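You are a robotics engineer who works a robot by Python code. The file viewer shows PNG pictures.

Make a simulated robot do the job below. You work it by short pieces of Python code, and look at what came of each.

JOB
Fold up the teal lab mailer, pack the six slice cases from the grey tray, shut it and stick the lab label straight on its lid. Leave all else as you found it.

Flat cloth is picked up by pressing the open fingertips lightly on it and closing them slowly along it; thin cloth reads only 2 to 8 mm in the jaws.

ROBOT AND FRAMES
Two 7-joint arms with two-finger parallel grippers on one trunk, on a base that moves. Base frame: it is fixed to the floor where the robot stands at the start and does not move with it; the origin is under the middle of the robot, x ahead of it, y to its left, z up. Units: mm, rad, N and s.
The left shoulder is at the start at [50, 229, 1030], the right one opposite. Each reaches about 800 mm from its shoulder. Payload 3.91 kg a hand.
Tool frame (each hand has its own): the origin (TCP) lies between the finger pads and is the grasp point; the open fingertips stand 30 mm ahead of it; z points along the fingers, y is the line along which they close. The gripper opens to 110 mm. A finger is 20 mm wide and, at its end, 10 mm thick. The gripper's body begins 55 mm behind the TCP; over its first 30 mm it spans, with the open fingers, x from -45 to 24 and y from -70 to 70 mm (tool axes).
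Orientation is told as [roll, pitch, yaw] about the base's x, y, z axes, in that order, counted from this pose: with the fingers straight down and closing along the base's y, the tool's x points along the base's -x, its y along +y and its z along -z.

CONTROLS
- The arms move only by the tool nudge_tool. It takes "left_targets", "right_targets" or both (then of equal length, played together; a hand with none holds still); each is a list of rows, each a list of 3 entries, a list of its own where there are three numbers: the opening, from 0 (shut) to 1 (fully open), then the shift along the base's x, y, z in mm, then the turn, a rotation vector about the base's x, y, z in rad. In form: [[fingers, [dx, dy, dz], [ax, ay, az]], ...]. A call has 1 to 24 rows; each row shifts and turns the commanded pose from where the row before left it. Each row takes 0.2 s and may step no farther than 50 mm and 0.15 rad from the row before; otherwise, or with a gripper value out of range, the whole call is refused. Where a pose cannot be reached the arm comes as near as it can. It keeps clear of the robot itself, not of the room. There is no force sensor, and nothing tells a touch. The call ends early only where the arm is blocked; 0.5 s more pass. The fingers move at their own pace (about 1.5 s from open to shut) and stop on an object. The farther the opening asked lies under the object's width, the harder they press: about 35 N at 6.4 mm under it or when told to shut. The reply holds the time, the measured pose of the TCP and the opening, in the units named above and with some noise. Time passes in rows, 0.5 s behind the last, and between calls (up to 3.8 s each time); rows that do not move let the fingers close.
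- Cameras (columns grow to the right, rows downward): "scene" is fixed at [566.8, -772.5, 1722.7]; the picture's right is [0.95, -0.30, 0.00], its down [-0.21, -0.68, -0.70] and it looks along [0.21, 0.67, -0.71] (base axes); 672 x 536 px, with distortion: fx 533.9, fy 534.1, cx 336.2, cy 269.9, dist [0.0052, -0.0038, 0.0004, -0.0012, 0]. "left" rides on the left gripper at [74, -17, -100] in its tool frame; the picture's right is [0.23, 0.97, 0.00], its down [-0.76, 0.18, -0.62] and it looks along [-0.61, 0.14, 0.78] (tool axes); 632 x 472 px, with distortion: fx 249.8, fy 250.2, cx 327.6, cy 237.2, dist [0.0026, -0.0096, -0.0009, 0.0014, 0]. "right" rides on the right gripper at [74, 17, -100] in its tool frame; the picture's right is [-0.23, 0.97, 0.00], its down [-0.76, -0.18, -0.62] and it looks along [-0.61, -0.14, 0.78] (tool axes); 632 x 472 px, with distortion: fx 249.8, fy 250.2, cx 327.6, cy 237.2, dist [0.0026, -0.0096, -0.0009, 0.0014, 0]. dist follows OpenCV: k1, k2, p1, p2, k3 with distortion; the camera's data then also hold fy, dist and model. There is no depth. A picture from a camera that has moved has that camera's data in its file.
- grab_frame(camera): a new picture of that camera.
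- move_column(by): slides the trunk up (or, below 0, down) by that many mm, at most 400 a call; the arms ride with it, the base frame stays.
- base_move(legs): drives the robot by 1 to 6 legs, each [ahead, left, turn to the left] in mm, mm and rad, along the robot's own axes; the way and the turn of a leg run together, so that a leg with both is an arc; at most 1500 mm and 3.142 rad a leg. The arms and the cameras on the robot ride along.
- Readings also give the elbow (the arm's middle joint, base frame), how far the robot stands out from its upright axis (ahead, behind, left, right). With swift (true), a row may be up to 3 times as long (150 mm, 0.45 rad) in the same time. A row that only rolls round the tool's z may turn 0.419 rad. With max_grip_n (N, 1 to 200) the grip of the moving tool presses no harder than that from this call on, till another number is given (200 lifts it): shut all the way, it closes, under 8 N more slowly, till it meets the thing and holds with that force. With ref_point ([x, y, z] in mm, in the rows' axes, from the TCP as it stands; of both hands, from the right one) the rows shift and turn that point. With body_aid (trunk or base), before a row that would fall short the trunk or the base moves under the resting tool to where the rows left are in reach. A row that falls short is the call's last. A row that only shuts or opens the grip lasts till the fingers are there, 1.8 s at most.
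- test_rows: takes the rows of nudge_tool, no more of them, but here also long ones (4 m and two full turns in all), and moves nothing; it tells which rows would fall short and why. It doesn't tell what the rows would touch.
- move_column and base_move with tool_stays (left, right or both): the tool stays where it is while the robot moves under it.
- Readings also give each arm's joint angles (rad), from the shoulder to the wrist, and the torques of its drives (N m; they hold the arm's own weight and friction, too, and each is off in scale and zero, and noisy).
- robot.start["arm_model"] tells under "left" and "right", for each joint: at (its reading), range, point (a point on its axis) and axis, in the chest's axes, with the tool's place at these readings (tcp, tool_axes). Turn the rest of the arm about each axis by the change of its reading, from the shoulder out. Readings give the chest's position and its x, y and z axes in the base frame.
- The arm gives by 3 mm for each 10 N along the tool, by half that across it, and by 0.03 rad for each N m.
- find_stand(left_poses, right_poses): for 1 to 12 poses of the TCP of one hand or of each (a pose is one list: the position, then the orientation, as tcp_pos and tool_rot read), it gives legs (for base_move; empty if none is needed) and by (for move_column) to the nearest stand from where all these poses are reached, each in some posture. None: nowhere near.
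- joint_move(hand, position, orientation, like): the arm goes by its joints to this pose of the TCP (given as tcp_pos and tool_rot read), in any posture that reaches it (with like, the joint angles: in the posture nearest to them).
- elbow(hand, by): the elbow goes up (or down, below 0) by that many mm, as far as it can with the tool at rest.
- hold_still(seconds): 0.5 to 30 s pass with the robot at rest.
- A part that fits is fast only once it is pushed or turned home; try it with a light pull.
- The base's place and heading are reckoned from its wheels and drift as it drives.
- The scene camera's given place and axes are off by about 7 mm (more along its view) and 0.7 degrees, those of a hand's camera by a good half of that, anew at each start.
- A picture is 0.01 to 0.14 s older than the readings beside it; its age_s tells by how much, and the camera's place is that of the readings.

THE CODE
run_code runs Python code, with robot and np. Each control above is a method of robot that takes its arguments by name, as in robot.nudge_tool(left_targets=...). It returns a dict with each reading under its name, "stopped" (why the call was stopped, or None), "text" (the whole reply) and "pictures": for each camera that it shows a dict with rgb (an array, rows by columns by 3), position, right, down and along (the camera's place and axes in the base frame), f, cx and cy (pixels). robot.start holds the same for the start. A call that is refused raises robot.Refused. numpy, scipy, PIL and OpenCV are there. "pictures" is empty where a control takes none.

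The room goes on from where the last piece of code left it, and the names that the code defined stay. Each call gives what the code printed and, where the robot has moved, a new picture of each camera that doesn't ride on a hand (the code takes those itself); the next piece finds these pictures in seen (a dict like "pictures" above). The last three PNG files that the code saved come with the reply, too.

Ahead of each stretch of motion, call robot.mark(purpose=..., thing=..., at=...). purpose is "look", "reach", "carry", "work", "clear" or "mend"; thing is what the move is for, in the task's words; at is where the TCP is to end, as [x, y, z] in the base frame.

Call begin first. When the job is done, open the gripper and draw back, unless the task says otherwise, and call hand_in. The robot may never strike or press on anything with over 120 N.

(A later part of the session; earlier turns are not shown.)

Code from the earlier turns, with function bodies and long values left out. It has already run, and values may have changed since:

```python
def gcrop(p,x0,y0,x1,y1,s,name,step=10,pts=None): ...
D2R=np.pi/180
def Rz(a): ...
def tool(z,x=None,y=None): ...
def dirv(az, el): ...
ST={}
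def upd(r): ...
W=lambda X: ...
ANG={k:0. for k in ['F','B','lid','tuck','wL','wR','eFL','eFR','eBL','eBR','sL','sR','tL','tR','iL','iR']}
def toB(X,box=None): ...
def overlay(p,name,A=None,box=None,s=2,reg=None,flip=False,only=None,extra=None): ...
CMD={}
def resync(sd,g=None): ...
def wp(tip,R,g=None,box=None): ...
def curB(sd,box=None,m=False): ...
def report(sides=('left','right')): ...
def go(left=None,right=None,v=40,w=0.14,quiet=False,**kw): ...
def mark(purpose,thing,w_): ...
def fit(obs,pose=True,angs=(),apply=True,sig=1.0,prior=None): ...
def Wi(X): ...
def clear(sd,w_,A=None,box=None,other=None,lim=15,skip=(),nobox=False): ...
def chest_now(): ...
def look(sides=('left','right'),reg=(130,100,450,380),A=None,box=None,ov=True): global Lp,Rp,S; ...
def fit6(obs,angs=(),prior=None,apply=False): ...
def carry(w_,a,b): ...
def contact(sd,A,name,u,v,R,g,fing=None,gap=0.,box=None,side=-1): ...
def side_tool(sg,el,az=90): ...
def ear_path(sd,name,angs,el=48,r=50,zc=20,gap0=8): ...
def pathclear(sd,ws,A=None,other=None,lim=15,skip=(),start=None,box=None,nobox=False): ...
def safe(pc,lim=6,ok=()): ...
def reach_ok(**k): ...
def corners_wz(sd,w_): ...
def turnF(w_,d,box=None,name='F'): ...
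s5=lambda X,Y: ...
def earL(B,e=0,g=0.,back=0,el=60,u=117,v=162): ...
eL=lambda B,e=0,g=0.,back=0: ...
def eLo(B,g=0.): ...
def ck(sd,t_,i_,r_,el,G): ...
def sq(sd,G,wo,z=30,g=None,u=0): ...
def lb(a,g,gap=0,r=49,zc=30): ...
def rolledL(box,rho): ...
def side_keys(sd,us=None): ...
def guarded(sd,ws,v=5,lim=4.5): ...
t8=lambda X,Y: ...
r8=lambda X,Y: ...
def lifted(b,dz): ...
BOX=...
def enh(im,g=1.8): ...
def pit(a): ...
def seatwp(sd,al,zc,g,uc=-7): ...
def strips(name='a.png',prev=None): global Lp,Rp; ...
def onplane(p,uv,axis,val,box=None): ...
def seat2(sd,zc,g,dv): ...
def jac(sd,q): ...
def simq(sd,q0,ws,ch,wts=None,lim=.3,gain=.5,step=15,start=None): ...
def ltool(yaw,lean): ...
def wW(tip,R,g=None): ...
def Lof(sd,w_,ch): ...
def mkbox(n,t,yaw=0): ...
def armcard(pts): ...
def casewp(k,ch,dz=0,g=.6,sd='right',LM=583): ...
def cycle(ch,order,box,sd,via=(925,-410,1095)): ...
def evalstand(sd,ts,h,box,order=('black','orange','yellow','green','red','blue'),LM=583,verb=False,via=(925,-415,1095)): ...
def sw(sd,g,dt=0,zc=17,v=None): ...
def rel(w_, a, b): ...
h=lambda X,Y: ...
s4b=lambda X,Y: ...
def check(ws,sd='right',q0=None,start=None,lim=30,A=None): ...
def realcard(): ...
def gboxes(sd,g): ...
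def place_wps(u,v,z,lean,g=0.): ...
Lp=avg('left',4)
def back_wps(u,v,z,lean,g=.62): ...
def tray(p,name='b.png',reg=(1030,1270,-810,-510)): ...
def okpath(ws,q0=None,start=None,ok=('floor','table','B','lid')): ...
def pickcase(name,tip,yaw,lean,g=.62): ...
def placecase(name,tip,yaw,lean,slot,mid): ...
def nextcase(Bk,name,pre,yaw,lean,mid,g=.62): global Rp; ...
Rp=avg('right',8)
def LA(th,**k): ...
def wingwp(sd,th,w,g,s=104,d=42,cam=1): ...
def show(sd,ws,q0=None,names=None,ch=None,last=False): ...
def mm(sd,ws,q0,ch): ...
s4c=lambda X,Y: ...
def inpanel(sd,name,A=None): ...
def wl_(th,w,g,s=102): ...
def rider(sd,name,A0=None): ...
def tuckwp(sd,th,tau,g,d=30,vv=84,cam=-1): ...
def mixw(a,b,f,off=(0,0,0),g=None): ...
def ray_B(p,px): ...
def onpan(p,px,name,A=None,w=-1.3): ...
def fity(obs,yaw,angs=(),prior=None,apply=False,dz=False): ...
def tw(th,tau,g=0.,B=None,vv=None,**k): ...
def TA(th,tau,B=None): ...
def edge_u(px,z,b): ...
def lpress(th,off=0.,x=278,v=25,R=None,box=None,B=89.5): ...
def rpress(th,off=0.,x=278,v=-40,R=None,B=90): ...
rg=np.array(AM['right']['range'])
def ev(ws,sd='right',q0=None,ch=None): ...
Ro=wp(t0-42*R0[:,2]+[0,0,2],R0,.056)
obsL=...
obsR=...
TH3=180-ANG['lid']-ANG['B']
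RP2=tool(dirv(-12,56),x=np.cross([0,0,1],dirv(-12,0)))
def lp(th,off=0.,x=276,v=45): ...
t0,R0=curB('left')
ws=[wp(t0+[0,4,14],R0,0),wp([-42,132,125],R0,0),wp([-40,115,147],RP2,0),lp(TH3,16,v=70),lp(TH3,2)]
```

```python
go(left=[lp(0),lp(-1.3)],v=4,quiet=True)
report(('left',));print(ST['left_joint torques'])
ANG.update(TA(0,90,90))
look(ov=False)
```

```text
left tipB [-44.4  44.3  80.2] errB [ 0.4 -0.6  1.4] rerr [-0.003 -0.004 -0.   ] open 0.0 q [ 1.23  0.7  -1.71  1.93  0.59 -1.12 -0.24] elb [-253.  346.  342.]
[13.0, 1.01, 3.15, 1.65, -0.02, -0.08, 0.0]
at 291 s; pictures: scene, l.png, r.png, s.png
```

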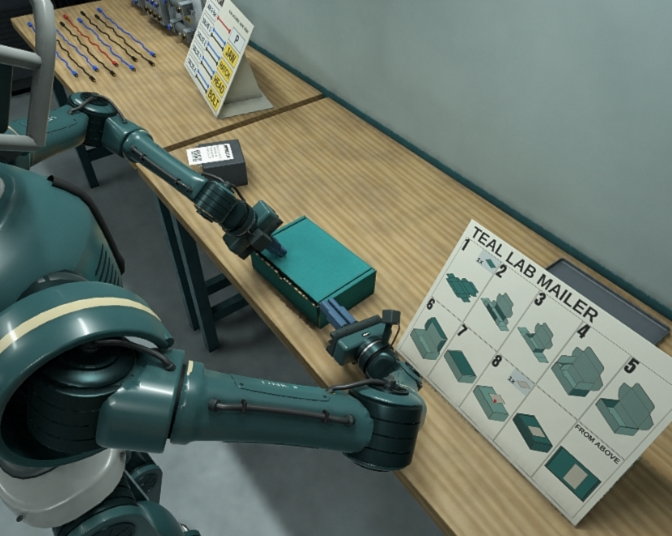

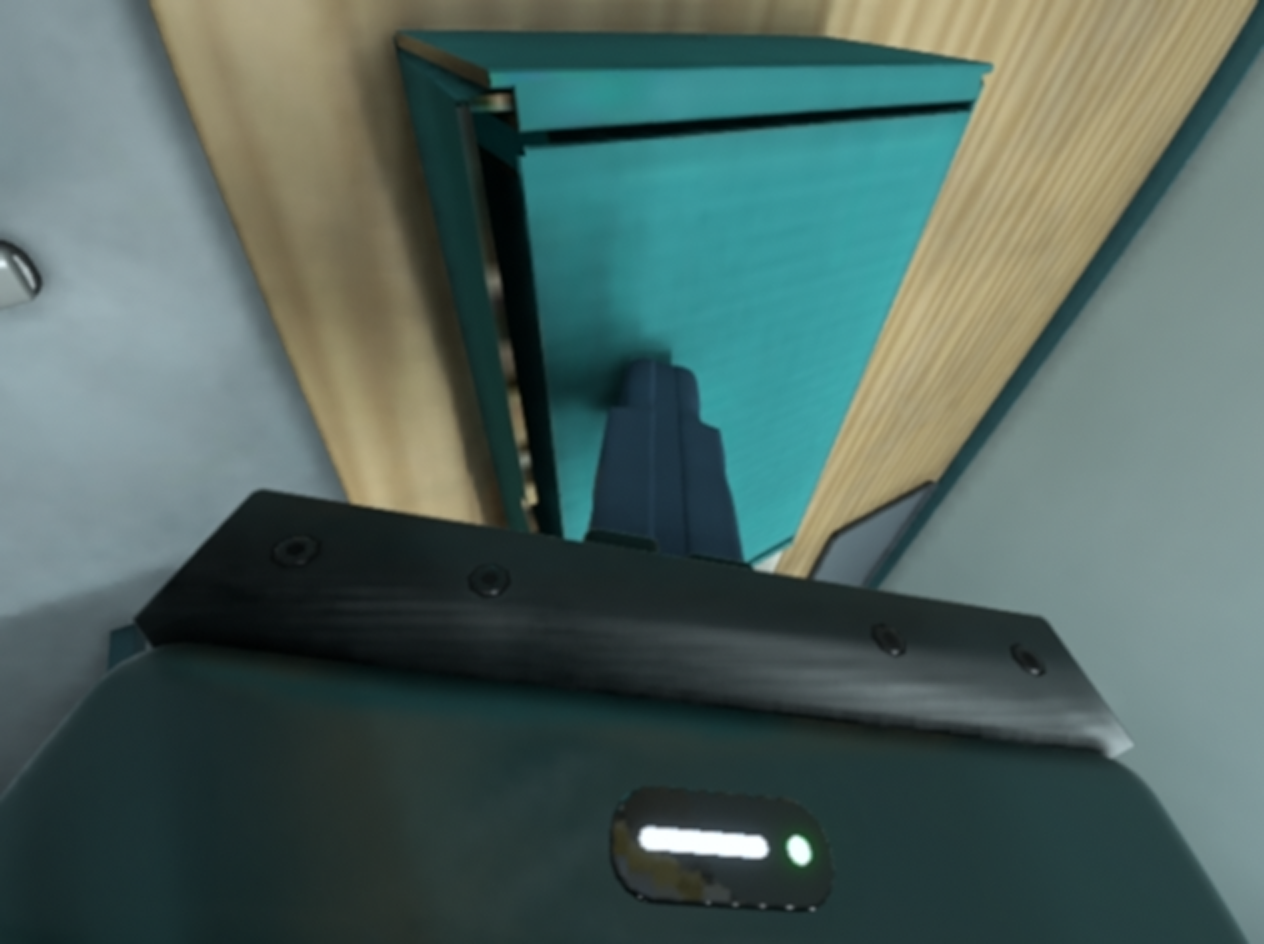

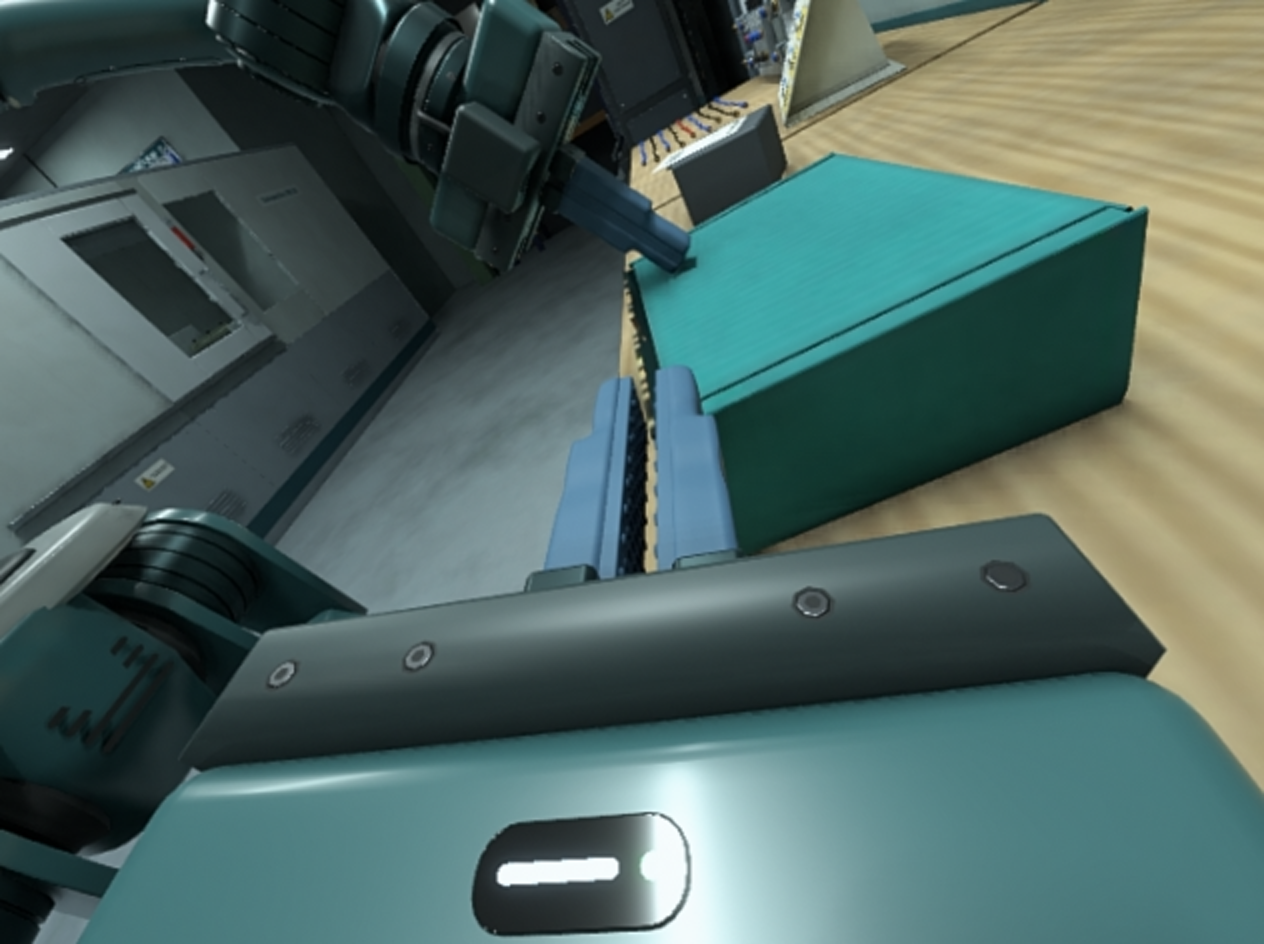

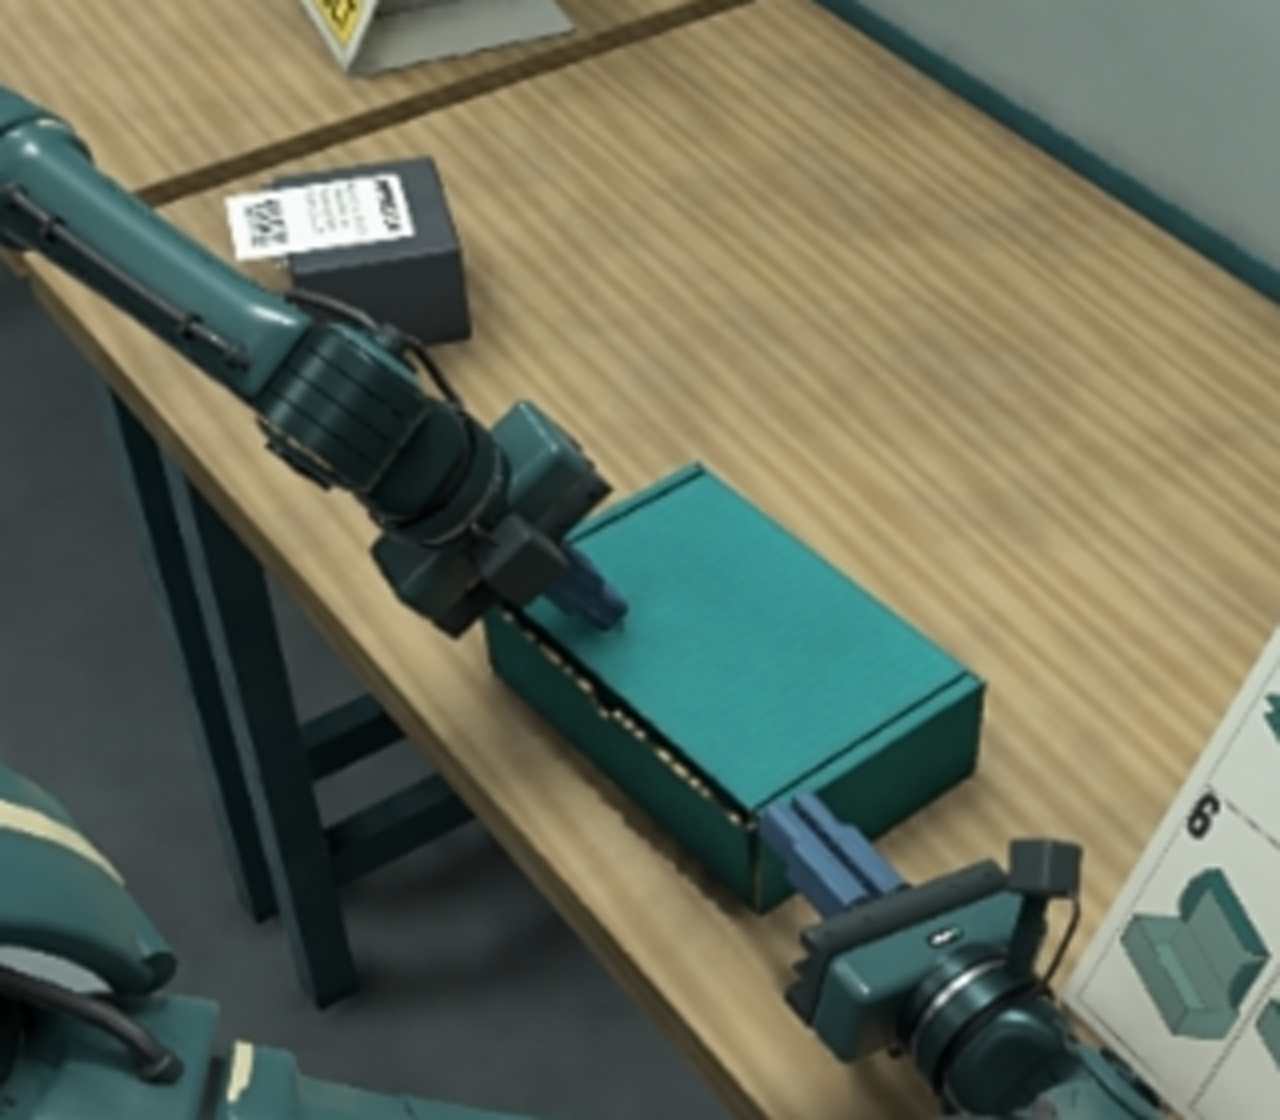

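```python
DZ=135
c0=chest_now();print(c0[0],[ (k,ST[k]) for k in ST if 'stand' in k or 'out' in k])
c1=(c0[0]-np.array([0,0,DZ]),c0[1])
def RL(az,el): return tool(dirv(az,el),x=np.cross([0,0,1],dirv(az,0)))
tipG=W(np.array([584,489.5,932.]));print(tipG)
d0=dirv(-20,0)
pre=lambda back,dz,g=.25: wW(tipG-back*d0+[0,0,dz],RL(-20,3),g)
t0,R0=curB('left')
lw=[wp(t0+[-3,3,35],R0,0),wW([670,-40,1040],RL(-12,35),.1),wW([650,160,1070],RL(-18,12),.25),pre(60,DZ+3)]
q=show('left',lw)
print(pathclear('left',lw[1:],start=lw[0],lim=40))
yawB=4.6
place=lambda dz,pitch=12,u=-38: wp([u,0,76+12+dz],RL(0,pitch),0)
l2=[pre(60,3),pre(0,0),pre(10,40,0),pre(40,90,0),wW([690,60,1040],RL(-8,8),0),place(70),place(0),place(0,u=-100)]
print([round(Lof('left',w_,c1)) for w_ in l2]);q=show('left',l2,q,ch=c1)
for w_ in l2[:2]: print(clear('left',w_,lim=40))
```

```text
[ 301.1 -248.3 1284.8] [('stands out', [531.0, 295.0, 477.0, 465.0]), ("right joints allow a turn about the tool's z of", [2.269, -3.84]), ("left joints allow a turn about the tool's z of", [3.491, -4.363])]
[716.1993507  260.23977417 932.        ]
l 0 [ 1.29  0.74 -1.69  2.    0.67 -1.18 -0.27] m 0.51 err 0 card 391 elb [ 462.   98. 1216.] wrist rel [ 378.  144. -129.]
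l 1 [ 1.25  1.4  -1.69  2.25  0.3  -0.65 -0.33] m 0.27 err 0 card 414 elb [ 292.  200. 1260.] wrist rel [ 310.  321. -119.]
l 2 [ 1.43  1.72 -2.02  1.73 -2.42 -0.48  2.21] m 0.29 err 0 card 589 elb [ 195.  202. 1280.] wrist rel [ 271.  552. -169.]
l 3 [ 1.33  1.47 -2.12  1.05 -2.33 -1.08  2.39] m 0.42 err 0 card 698 elb [ 269.  203. 1263.] wrist rel [ 285.  680. -203.]
{'lid': (36, 'f-', '0/35'), 'tuck': (37, 'f-', '0/35')}
[548, 557, 542, 524, 317, 307, 334, 292]
l 0 [ 1.33  1.47 -2.12  1.05 -2.33 -1.08  2.39] m 0.45 err 0 card 641 elb [ 269.  203. 1128.] wrist rel [ 285.  680. -203.]
l 1 [ 1.33  1.34 -2.1   0.98 -2.28 -1.01  2.39] m 0.45 err 0 card 641 elb [ 309.  195. 1119.] wrist rel [ 340.  658. -206.]
l 2 [ 1.47  1.45 -2.09  1.09 -2.44 -0.92  2.48] m 0.42 err 0 card 641 elb [ 279.  202. 1135.] wrist rel [ 331.  661. -166.]
l 3 [ 1.63  1.61 -2.03  1.21 -2.72 -0.86  2.68] m 0.14 err 0 card 641 elb [ 231.  205. 1141.] wrist rel [ 303.  673. -116.]
l 4 [ 2.72  2.07 -2.57  2.2  -2.48  0.41  2.07] m 0.0 err 88 card 641 elb [ 185.  170. 1016.] wrist rel [284. 432. -40.]
l 5 [ 1.29  0.55 -1.62  2.28 -2.86  1.73  3.  ] m 0.0 err 194 card 374 elb [ 495.   52. 1074.] wrist rel [284.  76. -81.]
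l 6 [ 1.2   0.57 -1.76  2.24 -2.86  1.66  3.  ] m 0.0 err 167 card 361 elb [ 482.   57. 1047.] wrist rel [ 273.   84. -141.]
l 7 [ 1.22  0.54 -1.89  2.43 -2.86  1.87  3.  ] m 0.0 err 185 card 379 elb [ 488.   50. 1050.] wrist rel [ 210.   91. -135.]
{'table': (31, 'body')}
{'disp': (13, 'f-'), 'table': (21, 'body')}
at 291 s; pictures: none, as the robot has not moved
```

```python
tR,RR0=curB('right');Rcur=tuple(CMD['right'])
def ev2(ws1,ws2):
    o1=simq('right',ST['right_joint angles'],ws1,c0,step=20);o2=simq('right',o1[-1][1],ws2,c1,step=20);o=o1+o2
    return round(float(min(np.minimum(x[1]-rg[:,0],rg[:,1]-x[1]).min() for x in o)),2),round(max(x[3] for x in o)),round(min(armcard(x[2]) for x in o)),o1[-1][1].round(2),o2[-1][1].round(2),W(o2[-1][2][3]).round(0)
for az in (15,30,45,60):
  for el in (45,60):
    for roll in (0,45,90):
        R_=tool(dirv(az,el),x=[0,0,1])@Rz(roll*D2R)
        wait=wp([10,-120,150+DZ],R_,0)
        ws1=[mixw(Rcur,wait,.5,off=(-30,0,-20)),wait]
        ws2=[wp([10,-120,150],R_,0),wp([45,0,110],R_,0),wp([48,0,82],R_,0),wp([-45,0,82],R_,0)]
        print(az,el,roll,R_[:,1].round(1),*ev2(ws1,ws2))
```

```text
15 45 0 [ 0.3 -1.   0. ] 0.28 0 88 [ 1.29  0.5  -1.19  1.88 -2.39  1.42  0.96] [ 1.29  0.19 -1.46  1.83 -2.58  1.47  1.3 ] [ 556. -590. 1066.]
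15 45 45 [-0.3 -0.8 -0.5] 0.32 1 86 [ 1.34  0.52 -1.25  1.88  0.78 -1.39 -1.36] [ 1.24  0.19 -1.42  1.83  0.53 -1.49 -1.1 ] [ 552. -589. 1054.]
15 45 90 [-0.7 -0.2 -0.7] 0.32 0 83 [ 1.75  0.54 -1.74  1.88  0.96 -1.1  -0.33] [ 1.62  0.18 -1.79  1.83  0.76 -1.26  0.  ] [ 567. -585. 1162.]
15 60 0 [ 0.3 -1.   0. ] 0.3 0 87 [ 1.88  0.44 -1.81  1.67 -1.74  1.13  1.01] [ 1.79  0.11 -1.87  1.65 -1.9   1.13  1.38] [ 562. -564. 1212.]
15 60 45 [-0.4 -0.8 -0.4] 0.28 0 86 [ 1.2   0.3  -0.92  1.67 -2.31  1.73  1.5 ] [ 1.17  0.08 -1.19  1.65 -2.44  1.67  1.8 ] [ 546. -557. 1035.]
15 60 90 [-0.8 -0.2 -0.5] 0.32 0 83 [ 1.97  0.41 -1.93  1.67  1.47 -1.04 -0.55] [ 1.88  0.08 -1.97  1.65  1.31 -1.04 -0.16] [ 556. -555. 1237.]
30 45 0 [ 0.5 -0.9  0. ] 0.3 0 88 [ 1.75  0.64 -1.74  1.86 -2.03  0.88  0.89] [ 1.61  0.3  -1.78  1.87 -2.36  1.03  1.3 ] [ 563. -622. 1157.]
30 45 45 [-0.1 -0.9 -0.5] 0.26 0 86 [ 1.09  0.49 -0.92  1.86 -2.31  1.38  1.31] [ 1.05  0.25 -1.2   1.87 -2.6   1.38  1.62] [ 528. -611. 1005.]
30 45 90 [-0.6 -0.4 -0.7] 0.3 0 83 [ 2.16  0.47 -2.26  1.86  1.2  -0.52 -0.44] [ 1.9   0.19 -2.09  1.87  0.84 -0.81  0.  ] [ 554. -591. 1240.]
30 60 0 [ 0.5 -0.9  0. ] 0.0 206 87 [ 2.61 -0.16 -2.57  1.76 -2.67 -0.36  2.45] [ 2.51 -0.4  -2.57  1.7  -2.68 -0.17  2.77] [ 431. -424. 1367.]
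30 60 45 [-0.2 -0.9 -0.4] 0.31 0 86 [ 1.53  0.5  -1.36  1.65 -1.88  1.32  1.38] [ 1.45  0.22 -1.49  1.68 -2.09  1.31  1.71] [ 564. -599. 1115.]
30 60 90 [-0.7 -0.4 -0.5] 0.16 0 84 [ 2.13  0.39 -2.17  1.65  1.77 -0.76 -0.94] [ 2.06  0.05 -2.19  1.68  1.51 -0.68 -0.42] [ 537. -550. 1286.]
45 45 0 [ 0.7 -0.7  0. ] 0.0 109 89 [ 2.43  0.2  -2.57  1.81 -2.23 -0.14  1.51] [ 2.14  0.08 -2.41  1.84 -2.48  0.32  1.78] [ 527. -563. 1305.]
45 45 45 [ 0.1 -0.9 -0.5] 0.31 0 86 [ 1.82  0.67 -1.84  1.78 -1.69  0.67  1.18] [ 1.69  0.37 -1.87  1.84 -2.21  0.73  1.79] [ 556. -644. 1178.]
45 45 90 [-0.5 -0.5 -0.7] 0.31 7 83 [ 1.15  0.58 -0.96  1.78 -2.02  1.21  1.78] [ 1.04  0.33 -1.15  1.84 -2.39  1.21  2.08] [ 524. -635. 1007.]
45 60 0 [ 0.7 -0.7  0. ] 0.0 163 87 [ 2.5  -0.01 -2.57  1.67 -2.85 -0.44  2.29] [ 2.4  -0.31 -2.57  1.68 -2.79 -0.19  2.49] [ 462. -450. 1355.]
45 60 45 [ 0.1 -0.9 -0.4] 0.0 192 86 [ 2.53 -0.04 -2.57  1.69 -2.73 -0.46  2.98] [ 2.44 -0.36 -2.57  1.69 -2.47 -0.22  3.  ] [ 451. -436. 1358.]
45 60 90 [-0.6 -0.6 -0.5] 0.31 0 84 [ 1.33  0.47 -1.07  1.6  -1.9   1.44  1.77] [ 1.24  0.23 -1.23  1.66 -2.13  1.38  2.07] [ 551. -604. 1057.]
60 45 0 [ 0.9 -0.5 -0. ] 0.0 81 87 [ 2.33  0.28 -2.57  1.66 -2.68 -0.38  1.67] [ 2.13  0.12 -2.46  1.76 -2.55  0.02  1.6 ] [ 529. -575. 1301.]
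60 45 45 [ 0.4 -0.8 -0.5] 0.0 88 86 [ 2.34  0.27 -2.57  1.67 -2.64 -0.38  2.43] [ 2.13  0.12 -2.46  1.76 -2.54  0.02  2.39] [ 529. -575. 1301.]
60 45 90 [-0.4 -0.6 -0.7] 0.0 126 83 [ 2.38  0.24 -2.57  1.69 -2.47 -0.4   3.  ] [ 2.12  0.13 -2.45  1.76 -2.13  0.03  2.75] [ 530. -579. 1298.]
60 60 0 [ 0.9 -0.5  0. ] 0.0 137 86 [ 2.41  0.08 -2.57  1.54 -2.86 -0.6   2.08] [ 2.32 -0.2  -2.57  1.61 -2.82 -0.31  2.19] [ 487. -482. 1343.]
60 60 45 [ 0.3 -0.9 -0.4] 0.0 139 86 [ 2.41  0.08 -2.57  1.55 -2.86 -0.59  2.85] [ 2.34 -0.22 -2.57  1.62 -2.69 -0.32  2.87] [ 482. -474. 1346.]
60 60 90 [-0.4 -0.8 -0.5] 0.24 0 84 [ 2.    0.48 -2.05  1.5  -1.03  0.83  1.31] [ 2.01  0.16 -2.19  1.6  -1.18  0.54  1.73] [ 544. -583. 1270.]
at 291 s; pictures: none, as the robot has not moved
```

```python
DZ=115;c1=(c0[0]-np.array([0,0,DZ]),c0[1])
lw=[wp(t0+[-3,3,30],R0,0),wW([700,-110,1010],RL(-8,22),.05),wW([690,30,1030],RL(-12,3),.2),wW([660,180,1045],RL(-18,3),.25),pre(55,DZ+3)]
q=show('left',lw)
print(pathclear('left',lw[1:],start=lw[0],lim=40))
l2=[pre(55,3),pre(0,0),pre(10,30,0),pre(40,60,0),wW([690,140,995],RL(-12,0),0),wW([700,0,995],RL(-5,0),0),place(50,3),place(0),place(0,u=-90)]
print([round(Lof('left',w_,c1)) for w_ in l2]);q=show('left',l2,q,ch=c1)
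```

```text
l 0 [ 1.28  0.74 -1.69  1.99  0.66 -1.17 -0.26] m 0.52 err 0 card 389 elb [ 462.   98. 1214.] wrist rel [ 378.  144. -134.]
l 1 [ 1.03  1.09 -1.68  2.15 -0.32 -0.93  0.13] m 0.35 err 0 card 400 elb [ 364.  165. 1199.] wrist rel [ 311.  242. -192.]
l 2 [ 0.82  1.39 -1.6   1.91 -1.35 -0.73  1.06] m 0.37 err 0 card 500 elb [ 279.  198. 1233.] wrist rel [ 294.  400. -243.]
l 3 [ 0.84  1.56 -1.62  1.51 -2.12 -0.82  1.98] m 0.64 err 0 card 630 elb [ 242.  205. 1268.] wrist rel [ 278.  573. -228.]
l 4 [ 0.86  1.43 -1.63  0.99 -2.39 -1.07  2.39] m 0.48 err 0 card 698 elb [ 273.  200. 1242.] wrist rel [ 289.  679. -223.]
{'lid': (33, 'f-', '0/34'), 'tuck': (36, 'f-', '0/34')}
[556, 565, 552, 537, 414, 324, 332, 343, 309]
l 0 [ 0.86  1.43 -1.63  0.99 -2.39 -1.07  2.39] m 0.48 err 0 card 649 elb [ 273.  200. 1127.] wrist rel [ 289.  679. -223.]
l 1 [ 0.93  1.31 -1.6   0.91 -2.44 -0.99  2.43] m 0.42 err 0 card 649 elb [ 304.  192. 1110.] wrist rel [ 340.  658. -226.]
l 2 [ 0.98  1.4  -1.6   1.02 -2.49 -0.94  2.47] m 0.37 err 0 card 649 elb [ 285.  199. 1130.] wrist rel [ 331.  661. -196.]
l 3 [ 1.02  1.52 -1.6   1.12 -2.53 -0.94  2.51] m 0.33 err 0 card 649 elb [ 254.  204. 1151.] wrist rel [ 303.  673. -166.]
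l 4 [ 1.04  1.62 -1.65  1.79 -1.78 -0.6   1.64] m 0.41 err 0 card 649 elb [ 228.  205. 1166.] wrist rel [ 299.  510. -175.]
l 5 [ 1.04  1.41 -1.66  2.16 -0.9  -0.83  0.63] m 0.36 err 0 card 544 elb [ 284.  200. 1133.] wrist rel [ 298.  343. -175.]
l 6 [ 1.03  0.53 -1.61  2.12 -0.51 -1.65  0.02] m 0.26 err 0 card 338 elb [ 469.   43. 1025.] wrist rel [ 292.   67. -161.]
l 7 [ 0.97  0.53 -1.59  2.08 -0.4  -1.6   0.03] m 0.37 err 0 card 329 elb [ 461.   43. 1012.] wrist rel [ 296.   68. -177.]
l 8 [ 0.91  0.52 -1.64  2.21 -0.49 -1.74  0.  ] m 0.26 err 0 card 347 elb [451.  40. 996.] wrist rel [ 244.   66. -177.]
at 291 s; pictures: none, as the robot has not moved
```

```python
RPR=tool(dirv(15,60),x=[0,0,1])
wait=wp([-40,-130,150+DZ],RPR,0.)
rw=[mixw(Rcur,wait,.12,off=(-6,-6,0),g=0),mixw(Rcur,wait,.35,off=(-15,-6,0),g=0),mixw(Rcur,wait,.6,off=(-15,-4,0),g=0),mixw(Rcur,wait,.85,off=(-6,0,0),g=0),wait]
ws2=[wp([-40,-130,150],RPR,0),wp([45,0,110],RPR,0),wp([48,0,82],RPR,0),wp([-45,0,82],RPR,0)]
print(ev2(rw,ws2));show('right',rw)
print(pathclear('right',rw,lim=40))
print(reach_ok(left=lw,right=rw))
```

```text
(0.3, 0, 91, array([ 1.86,  0.53, -1.81,  1.9 , -1.84,  1.16,  1.16]), array([ 1.73,  0.11, -1.86,  1.65, -1.97,  1.14,  1.39]), array([ 565., -564., 1212.]))
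r 0 [ 1.33  0.74 -2.18  1.47 -2.5  -0.8   0.79] m 0.3 err 0 card 91 elb [ 497. -749. 1216.] wrist rel [ 435. -279. -282.]
r 1 [ 1.5   0.9  -2.12  1.87 -2.36 -0.22  0.8 ] m 0.38 err 0 card 135 elb [ 472. -786. 1259.] wrist rel [ 396. -253. -190.]
r 2 [ 1.56  0.9  -1.89  2.08 -2.27  0.44  0.96] m 0.43 err 0 card 211 elb [ 474. -786. 1276.] wrist rel [ 379. -200.  -95.]
r 3 [ 1.76  0.69 -1.83  2.03 -2.03  0.93  1.13] m 0.43 err 0 card 269 elb [ 513. -734. 1328.] wrist rel [ 391. -130.  -12.]
r 4 [ 1.86  0.53 -1.81  1.9  -1.84  1.16  1.16] m 0.51 err 0 card 301 elb [ 530. -692. 1360.] wrist rel [409. -87.  30.]
{'F': (31, 'f+', '0/17'), 'lid': (36, 'f+', '0/17'), 'tuck': (40, 'f+', '0/17'), 'wR': (38, 'f+', '0/17'), 'eFR': (32, 'f+', '0/17'), 'sR': (28, 'f+', '0/17'), 'tR': (28, 'f+', '0/17'), 'iR': (33, 'f+', '0/17')}
every row is in reach
True
at 291 s; pictures: scene
```

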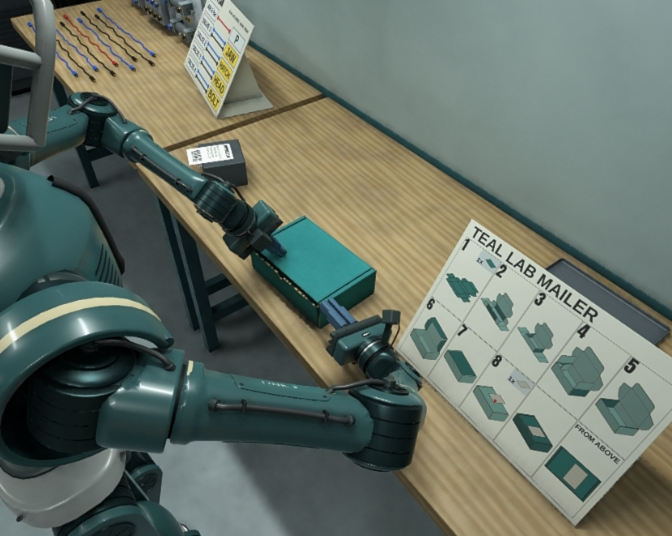

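```python
Rp_pressed=Rp
mark('clear','lid of the mailer',lw[0])
go(left=[lw[0]],v=20,quiet=True)
look(ov=False)
gcrop(Rp_pressed,300,60,590,220,4,'a.png');gcrop(Rp,300,60,590,220,4,'b.png')
```

```text
at 292 s; pictures: scene, s.png, a.png, b.png
```

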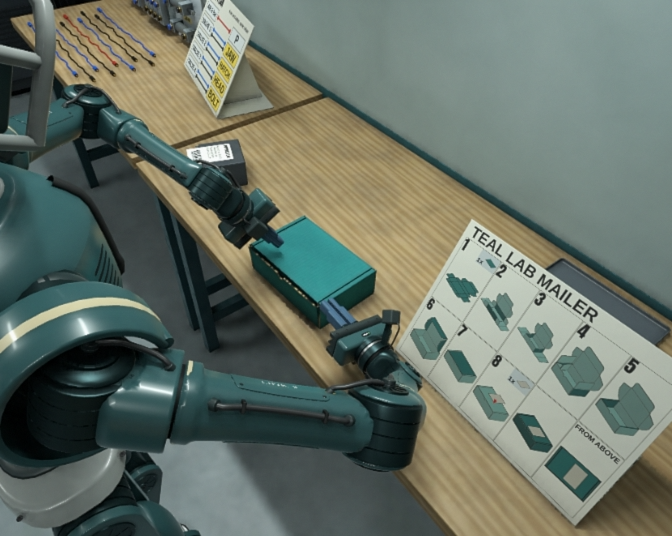

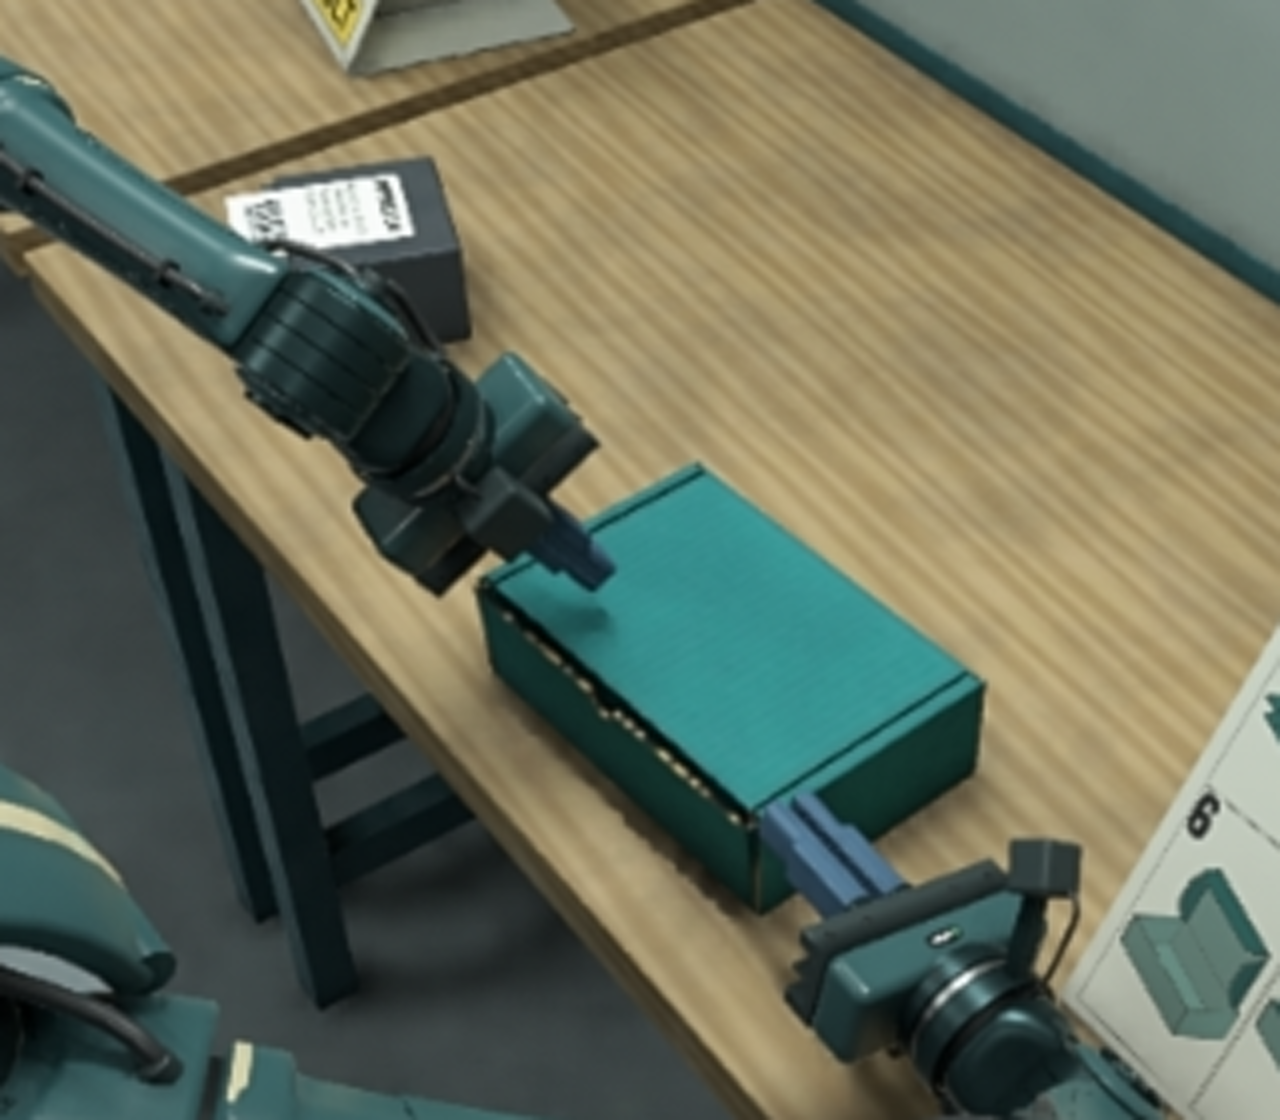

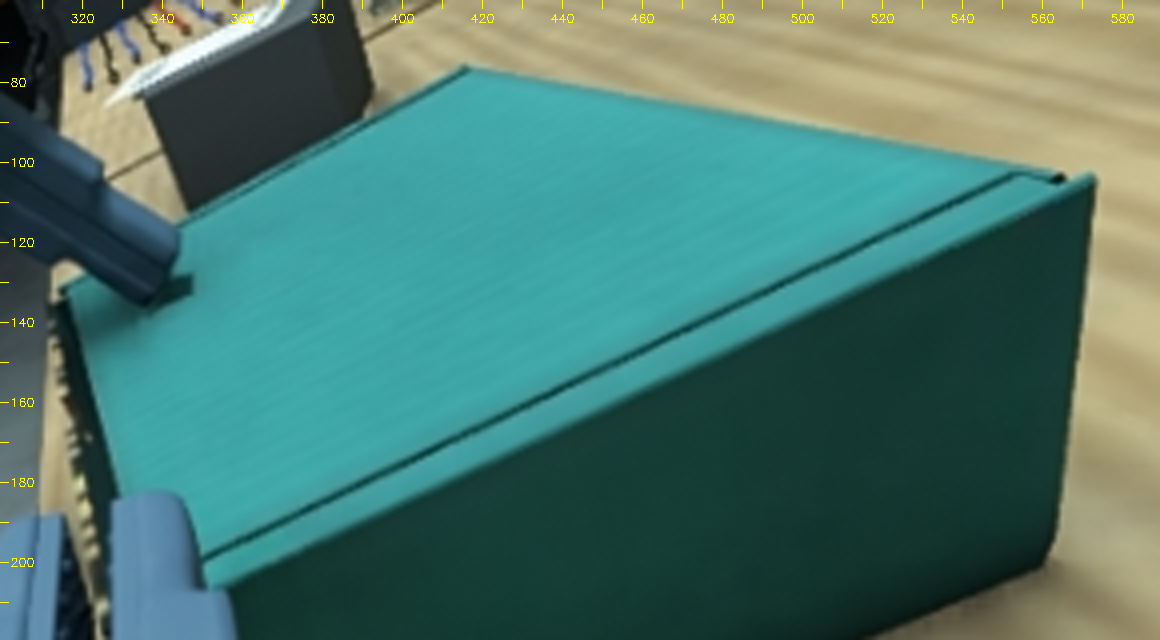

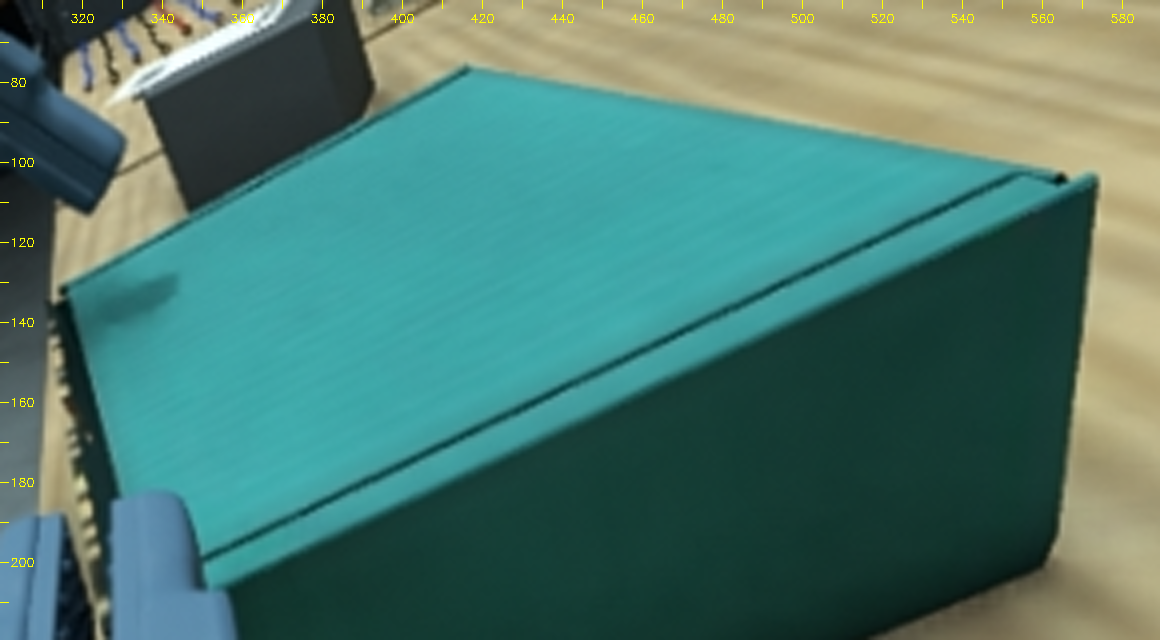

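```python
mark('reach','lab label',lw[-1])
go(left=lw[1:],right=rw[:1]+[rw[1],rw[3],rw[4]] if False else [rw[1],rw[2],rw[3],rw[4]],v=42,w=.12,quiet=True)
report();look(ov=False)
```

```text
left tipB [-36.7 519.6 190.6] errB [ 0.7  0.2 -0.1] rerr [ 0.001 -0.001 -0.001] open 26.9 q [ 0.79  1.42 -1.53  0.98 -2.41 -1.07  2.4 ] elb [-434.  475.  383.]
right tipB [ -40.7 -129.4  264.4] errB [-0.7  0.4 -0.7] rerr [ 0.006 -0.001  0.003] open 0.4 q [ 1.92  0.52 -1.88  1.91 -1.82  1.1   1.18] elb [-252. -436.  514.]
at 296 s; pictures: scene, l.png, r.png, s.png
```

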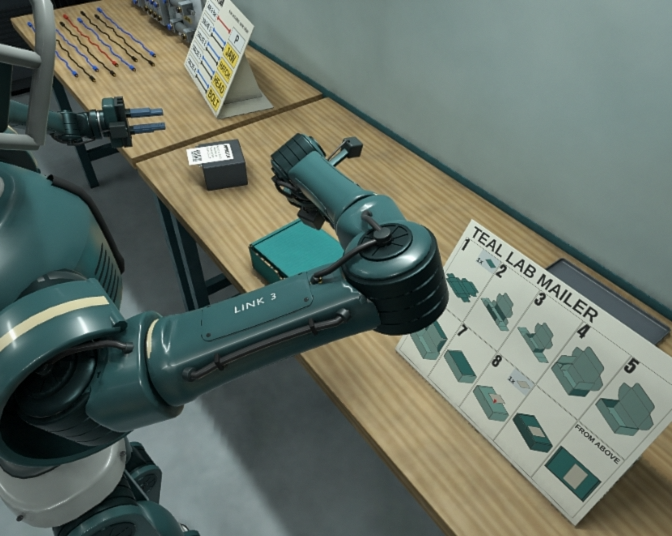

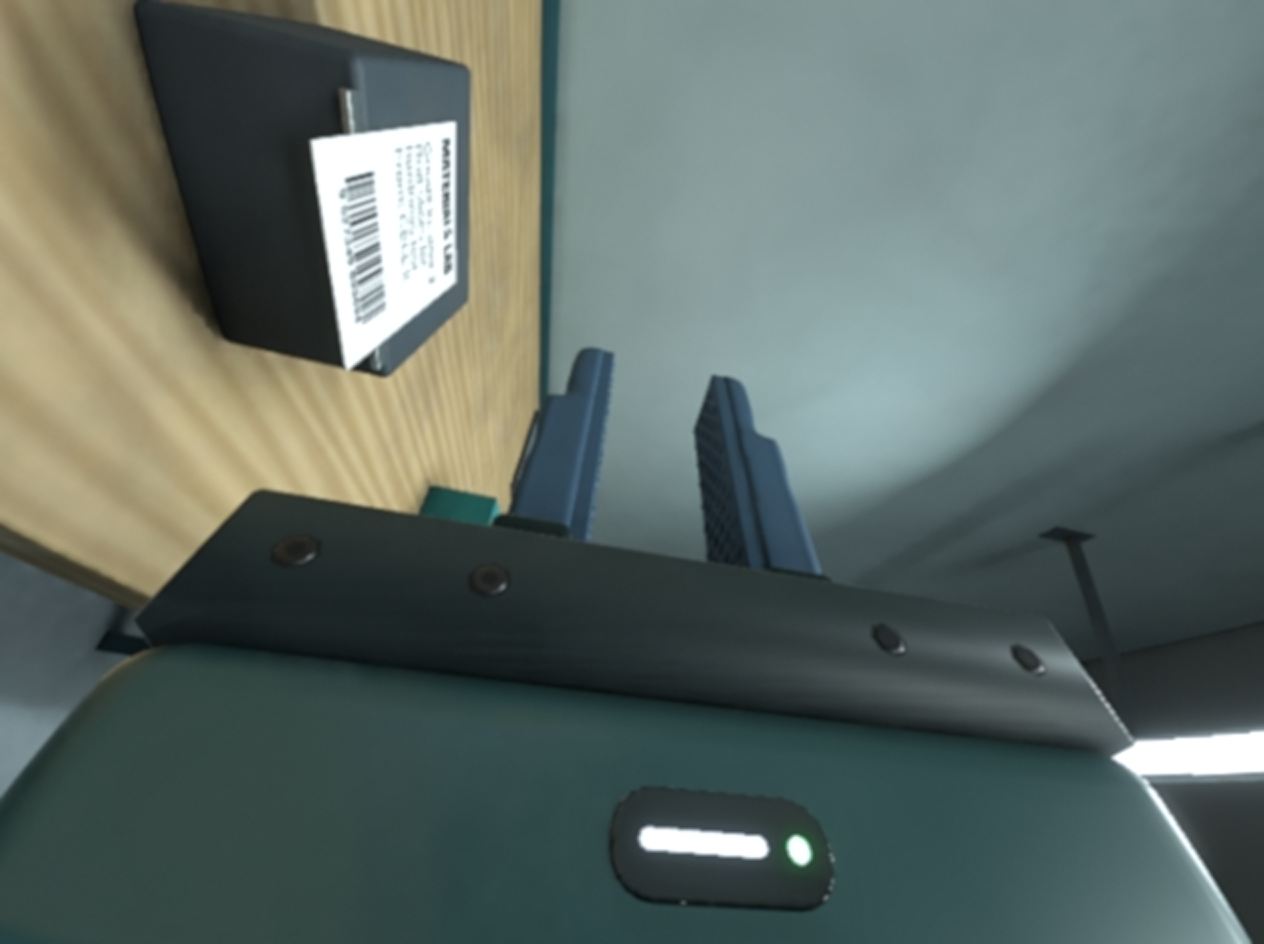

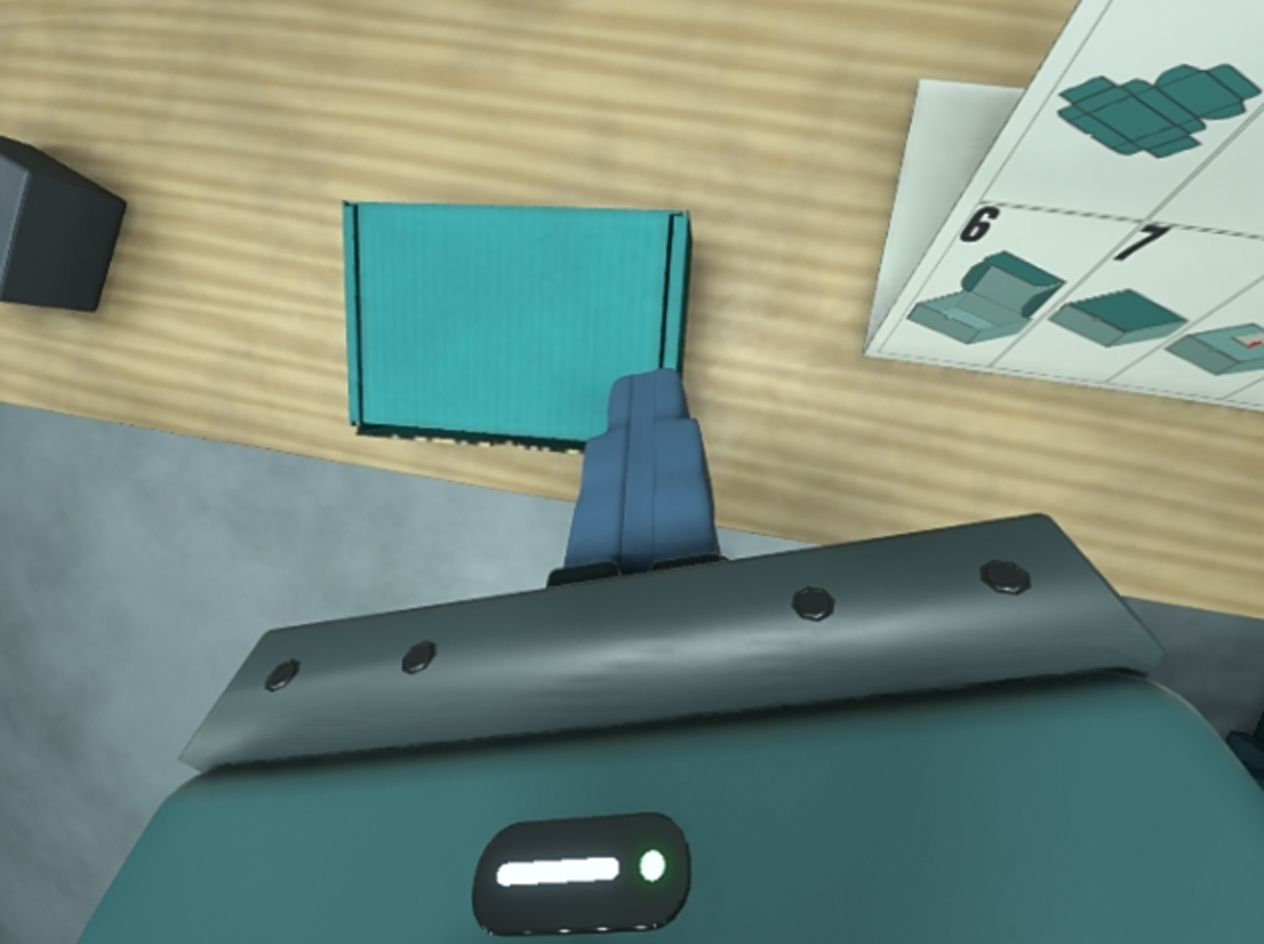

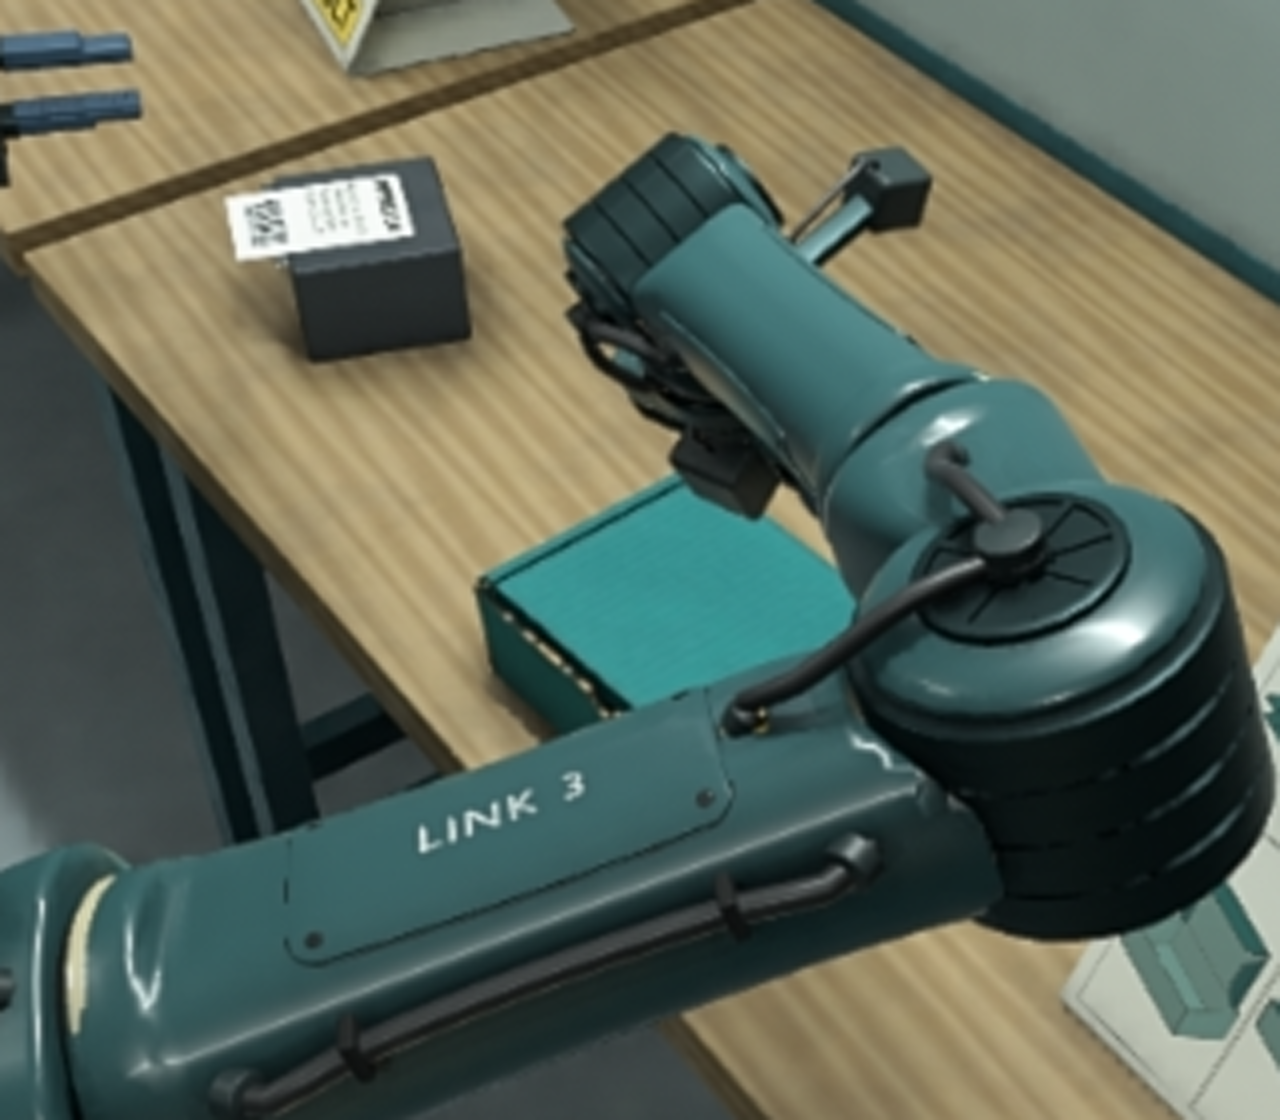

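```python
L_hi=Lp;R_hi=Rp
mark('reach','lab label',pre(55,3))
r=robot.move_column(by=-DZ);upd(r);print(r['stopped'])
resync('left');resync('right');print(chest_now()[0],ST['stands out'])
report();look(ov=False)
gcrop(L_hi,140,30,250,195,6,'s.png')
```

```text
None
[ 301.9 -247.6 1170.6] [532.0, 295.0, 742.0, 431.0]
left tipB [-36.9 519.4  76.2] errB [0. 0. 0.] rerr [0. 0. 0.] open 26.9 q [ 0.88  1.42 -1.65  0.99 -2.38 -1.08  2.39] elb [-434.  471.  268.]
right tipB [ -40.9 -129.8  150.6] errB [0. 0. 0.] rerr [0. 0. 0.] open 0.4 q [ 1.93  0.52 -1.89  1.91 -1.81  1.09  1.18] elb [-255. -433.  405.]
at 298 s; pictures: scene, l.png, r.png, s.png
```

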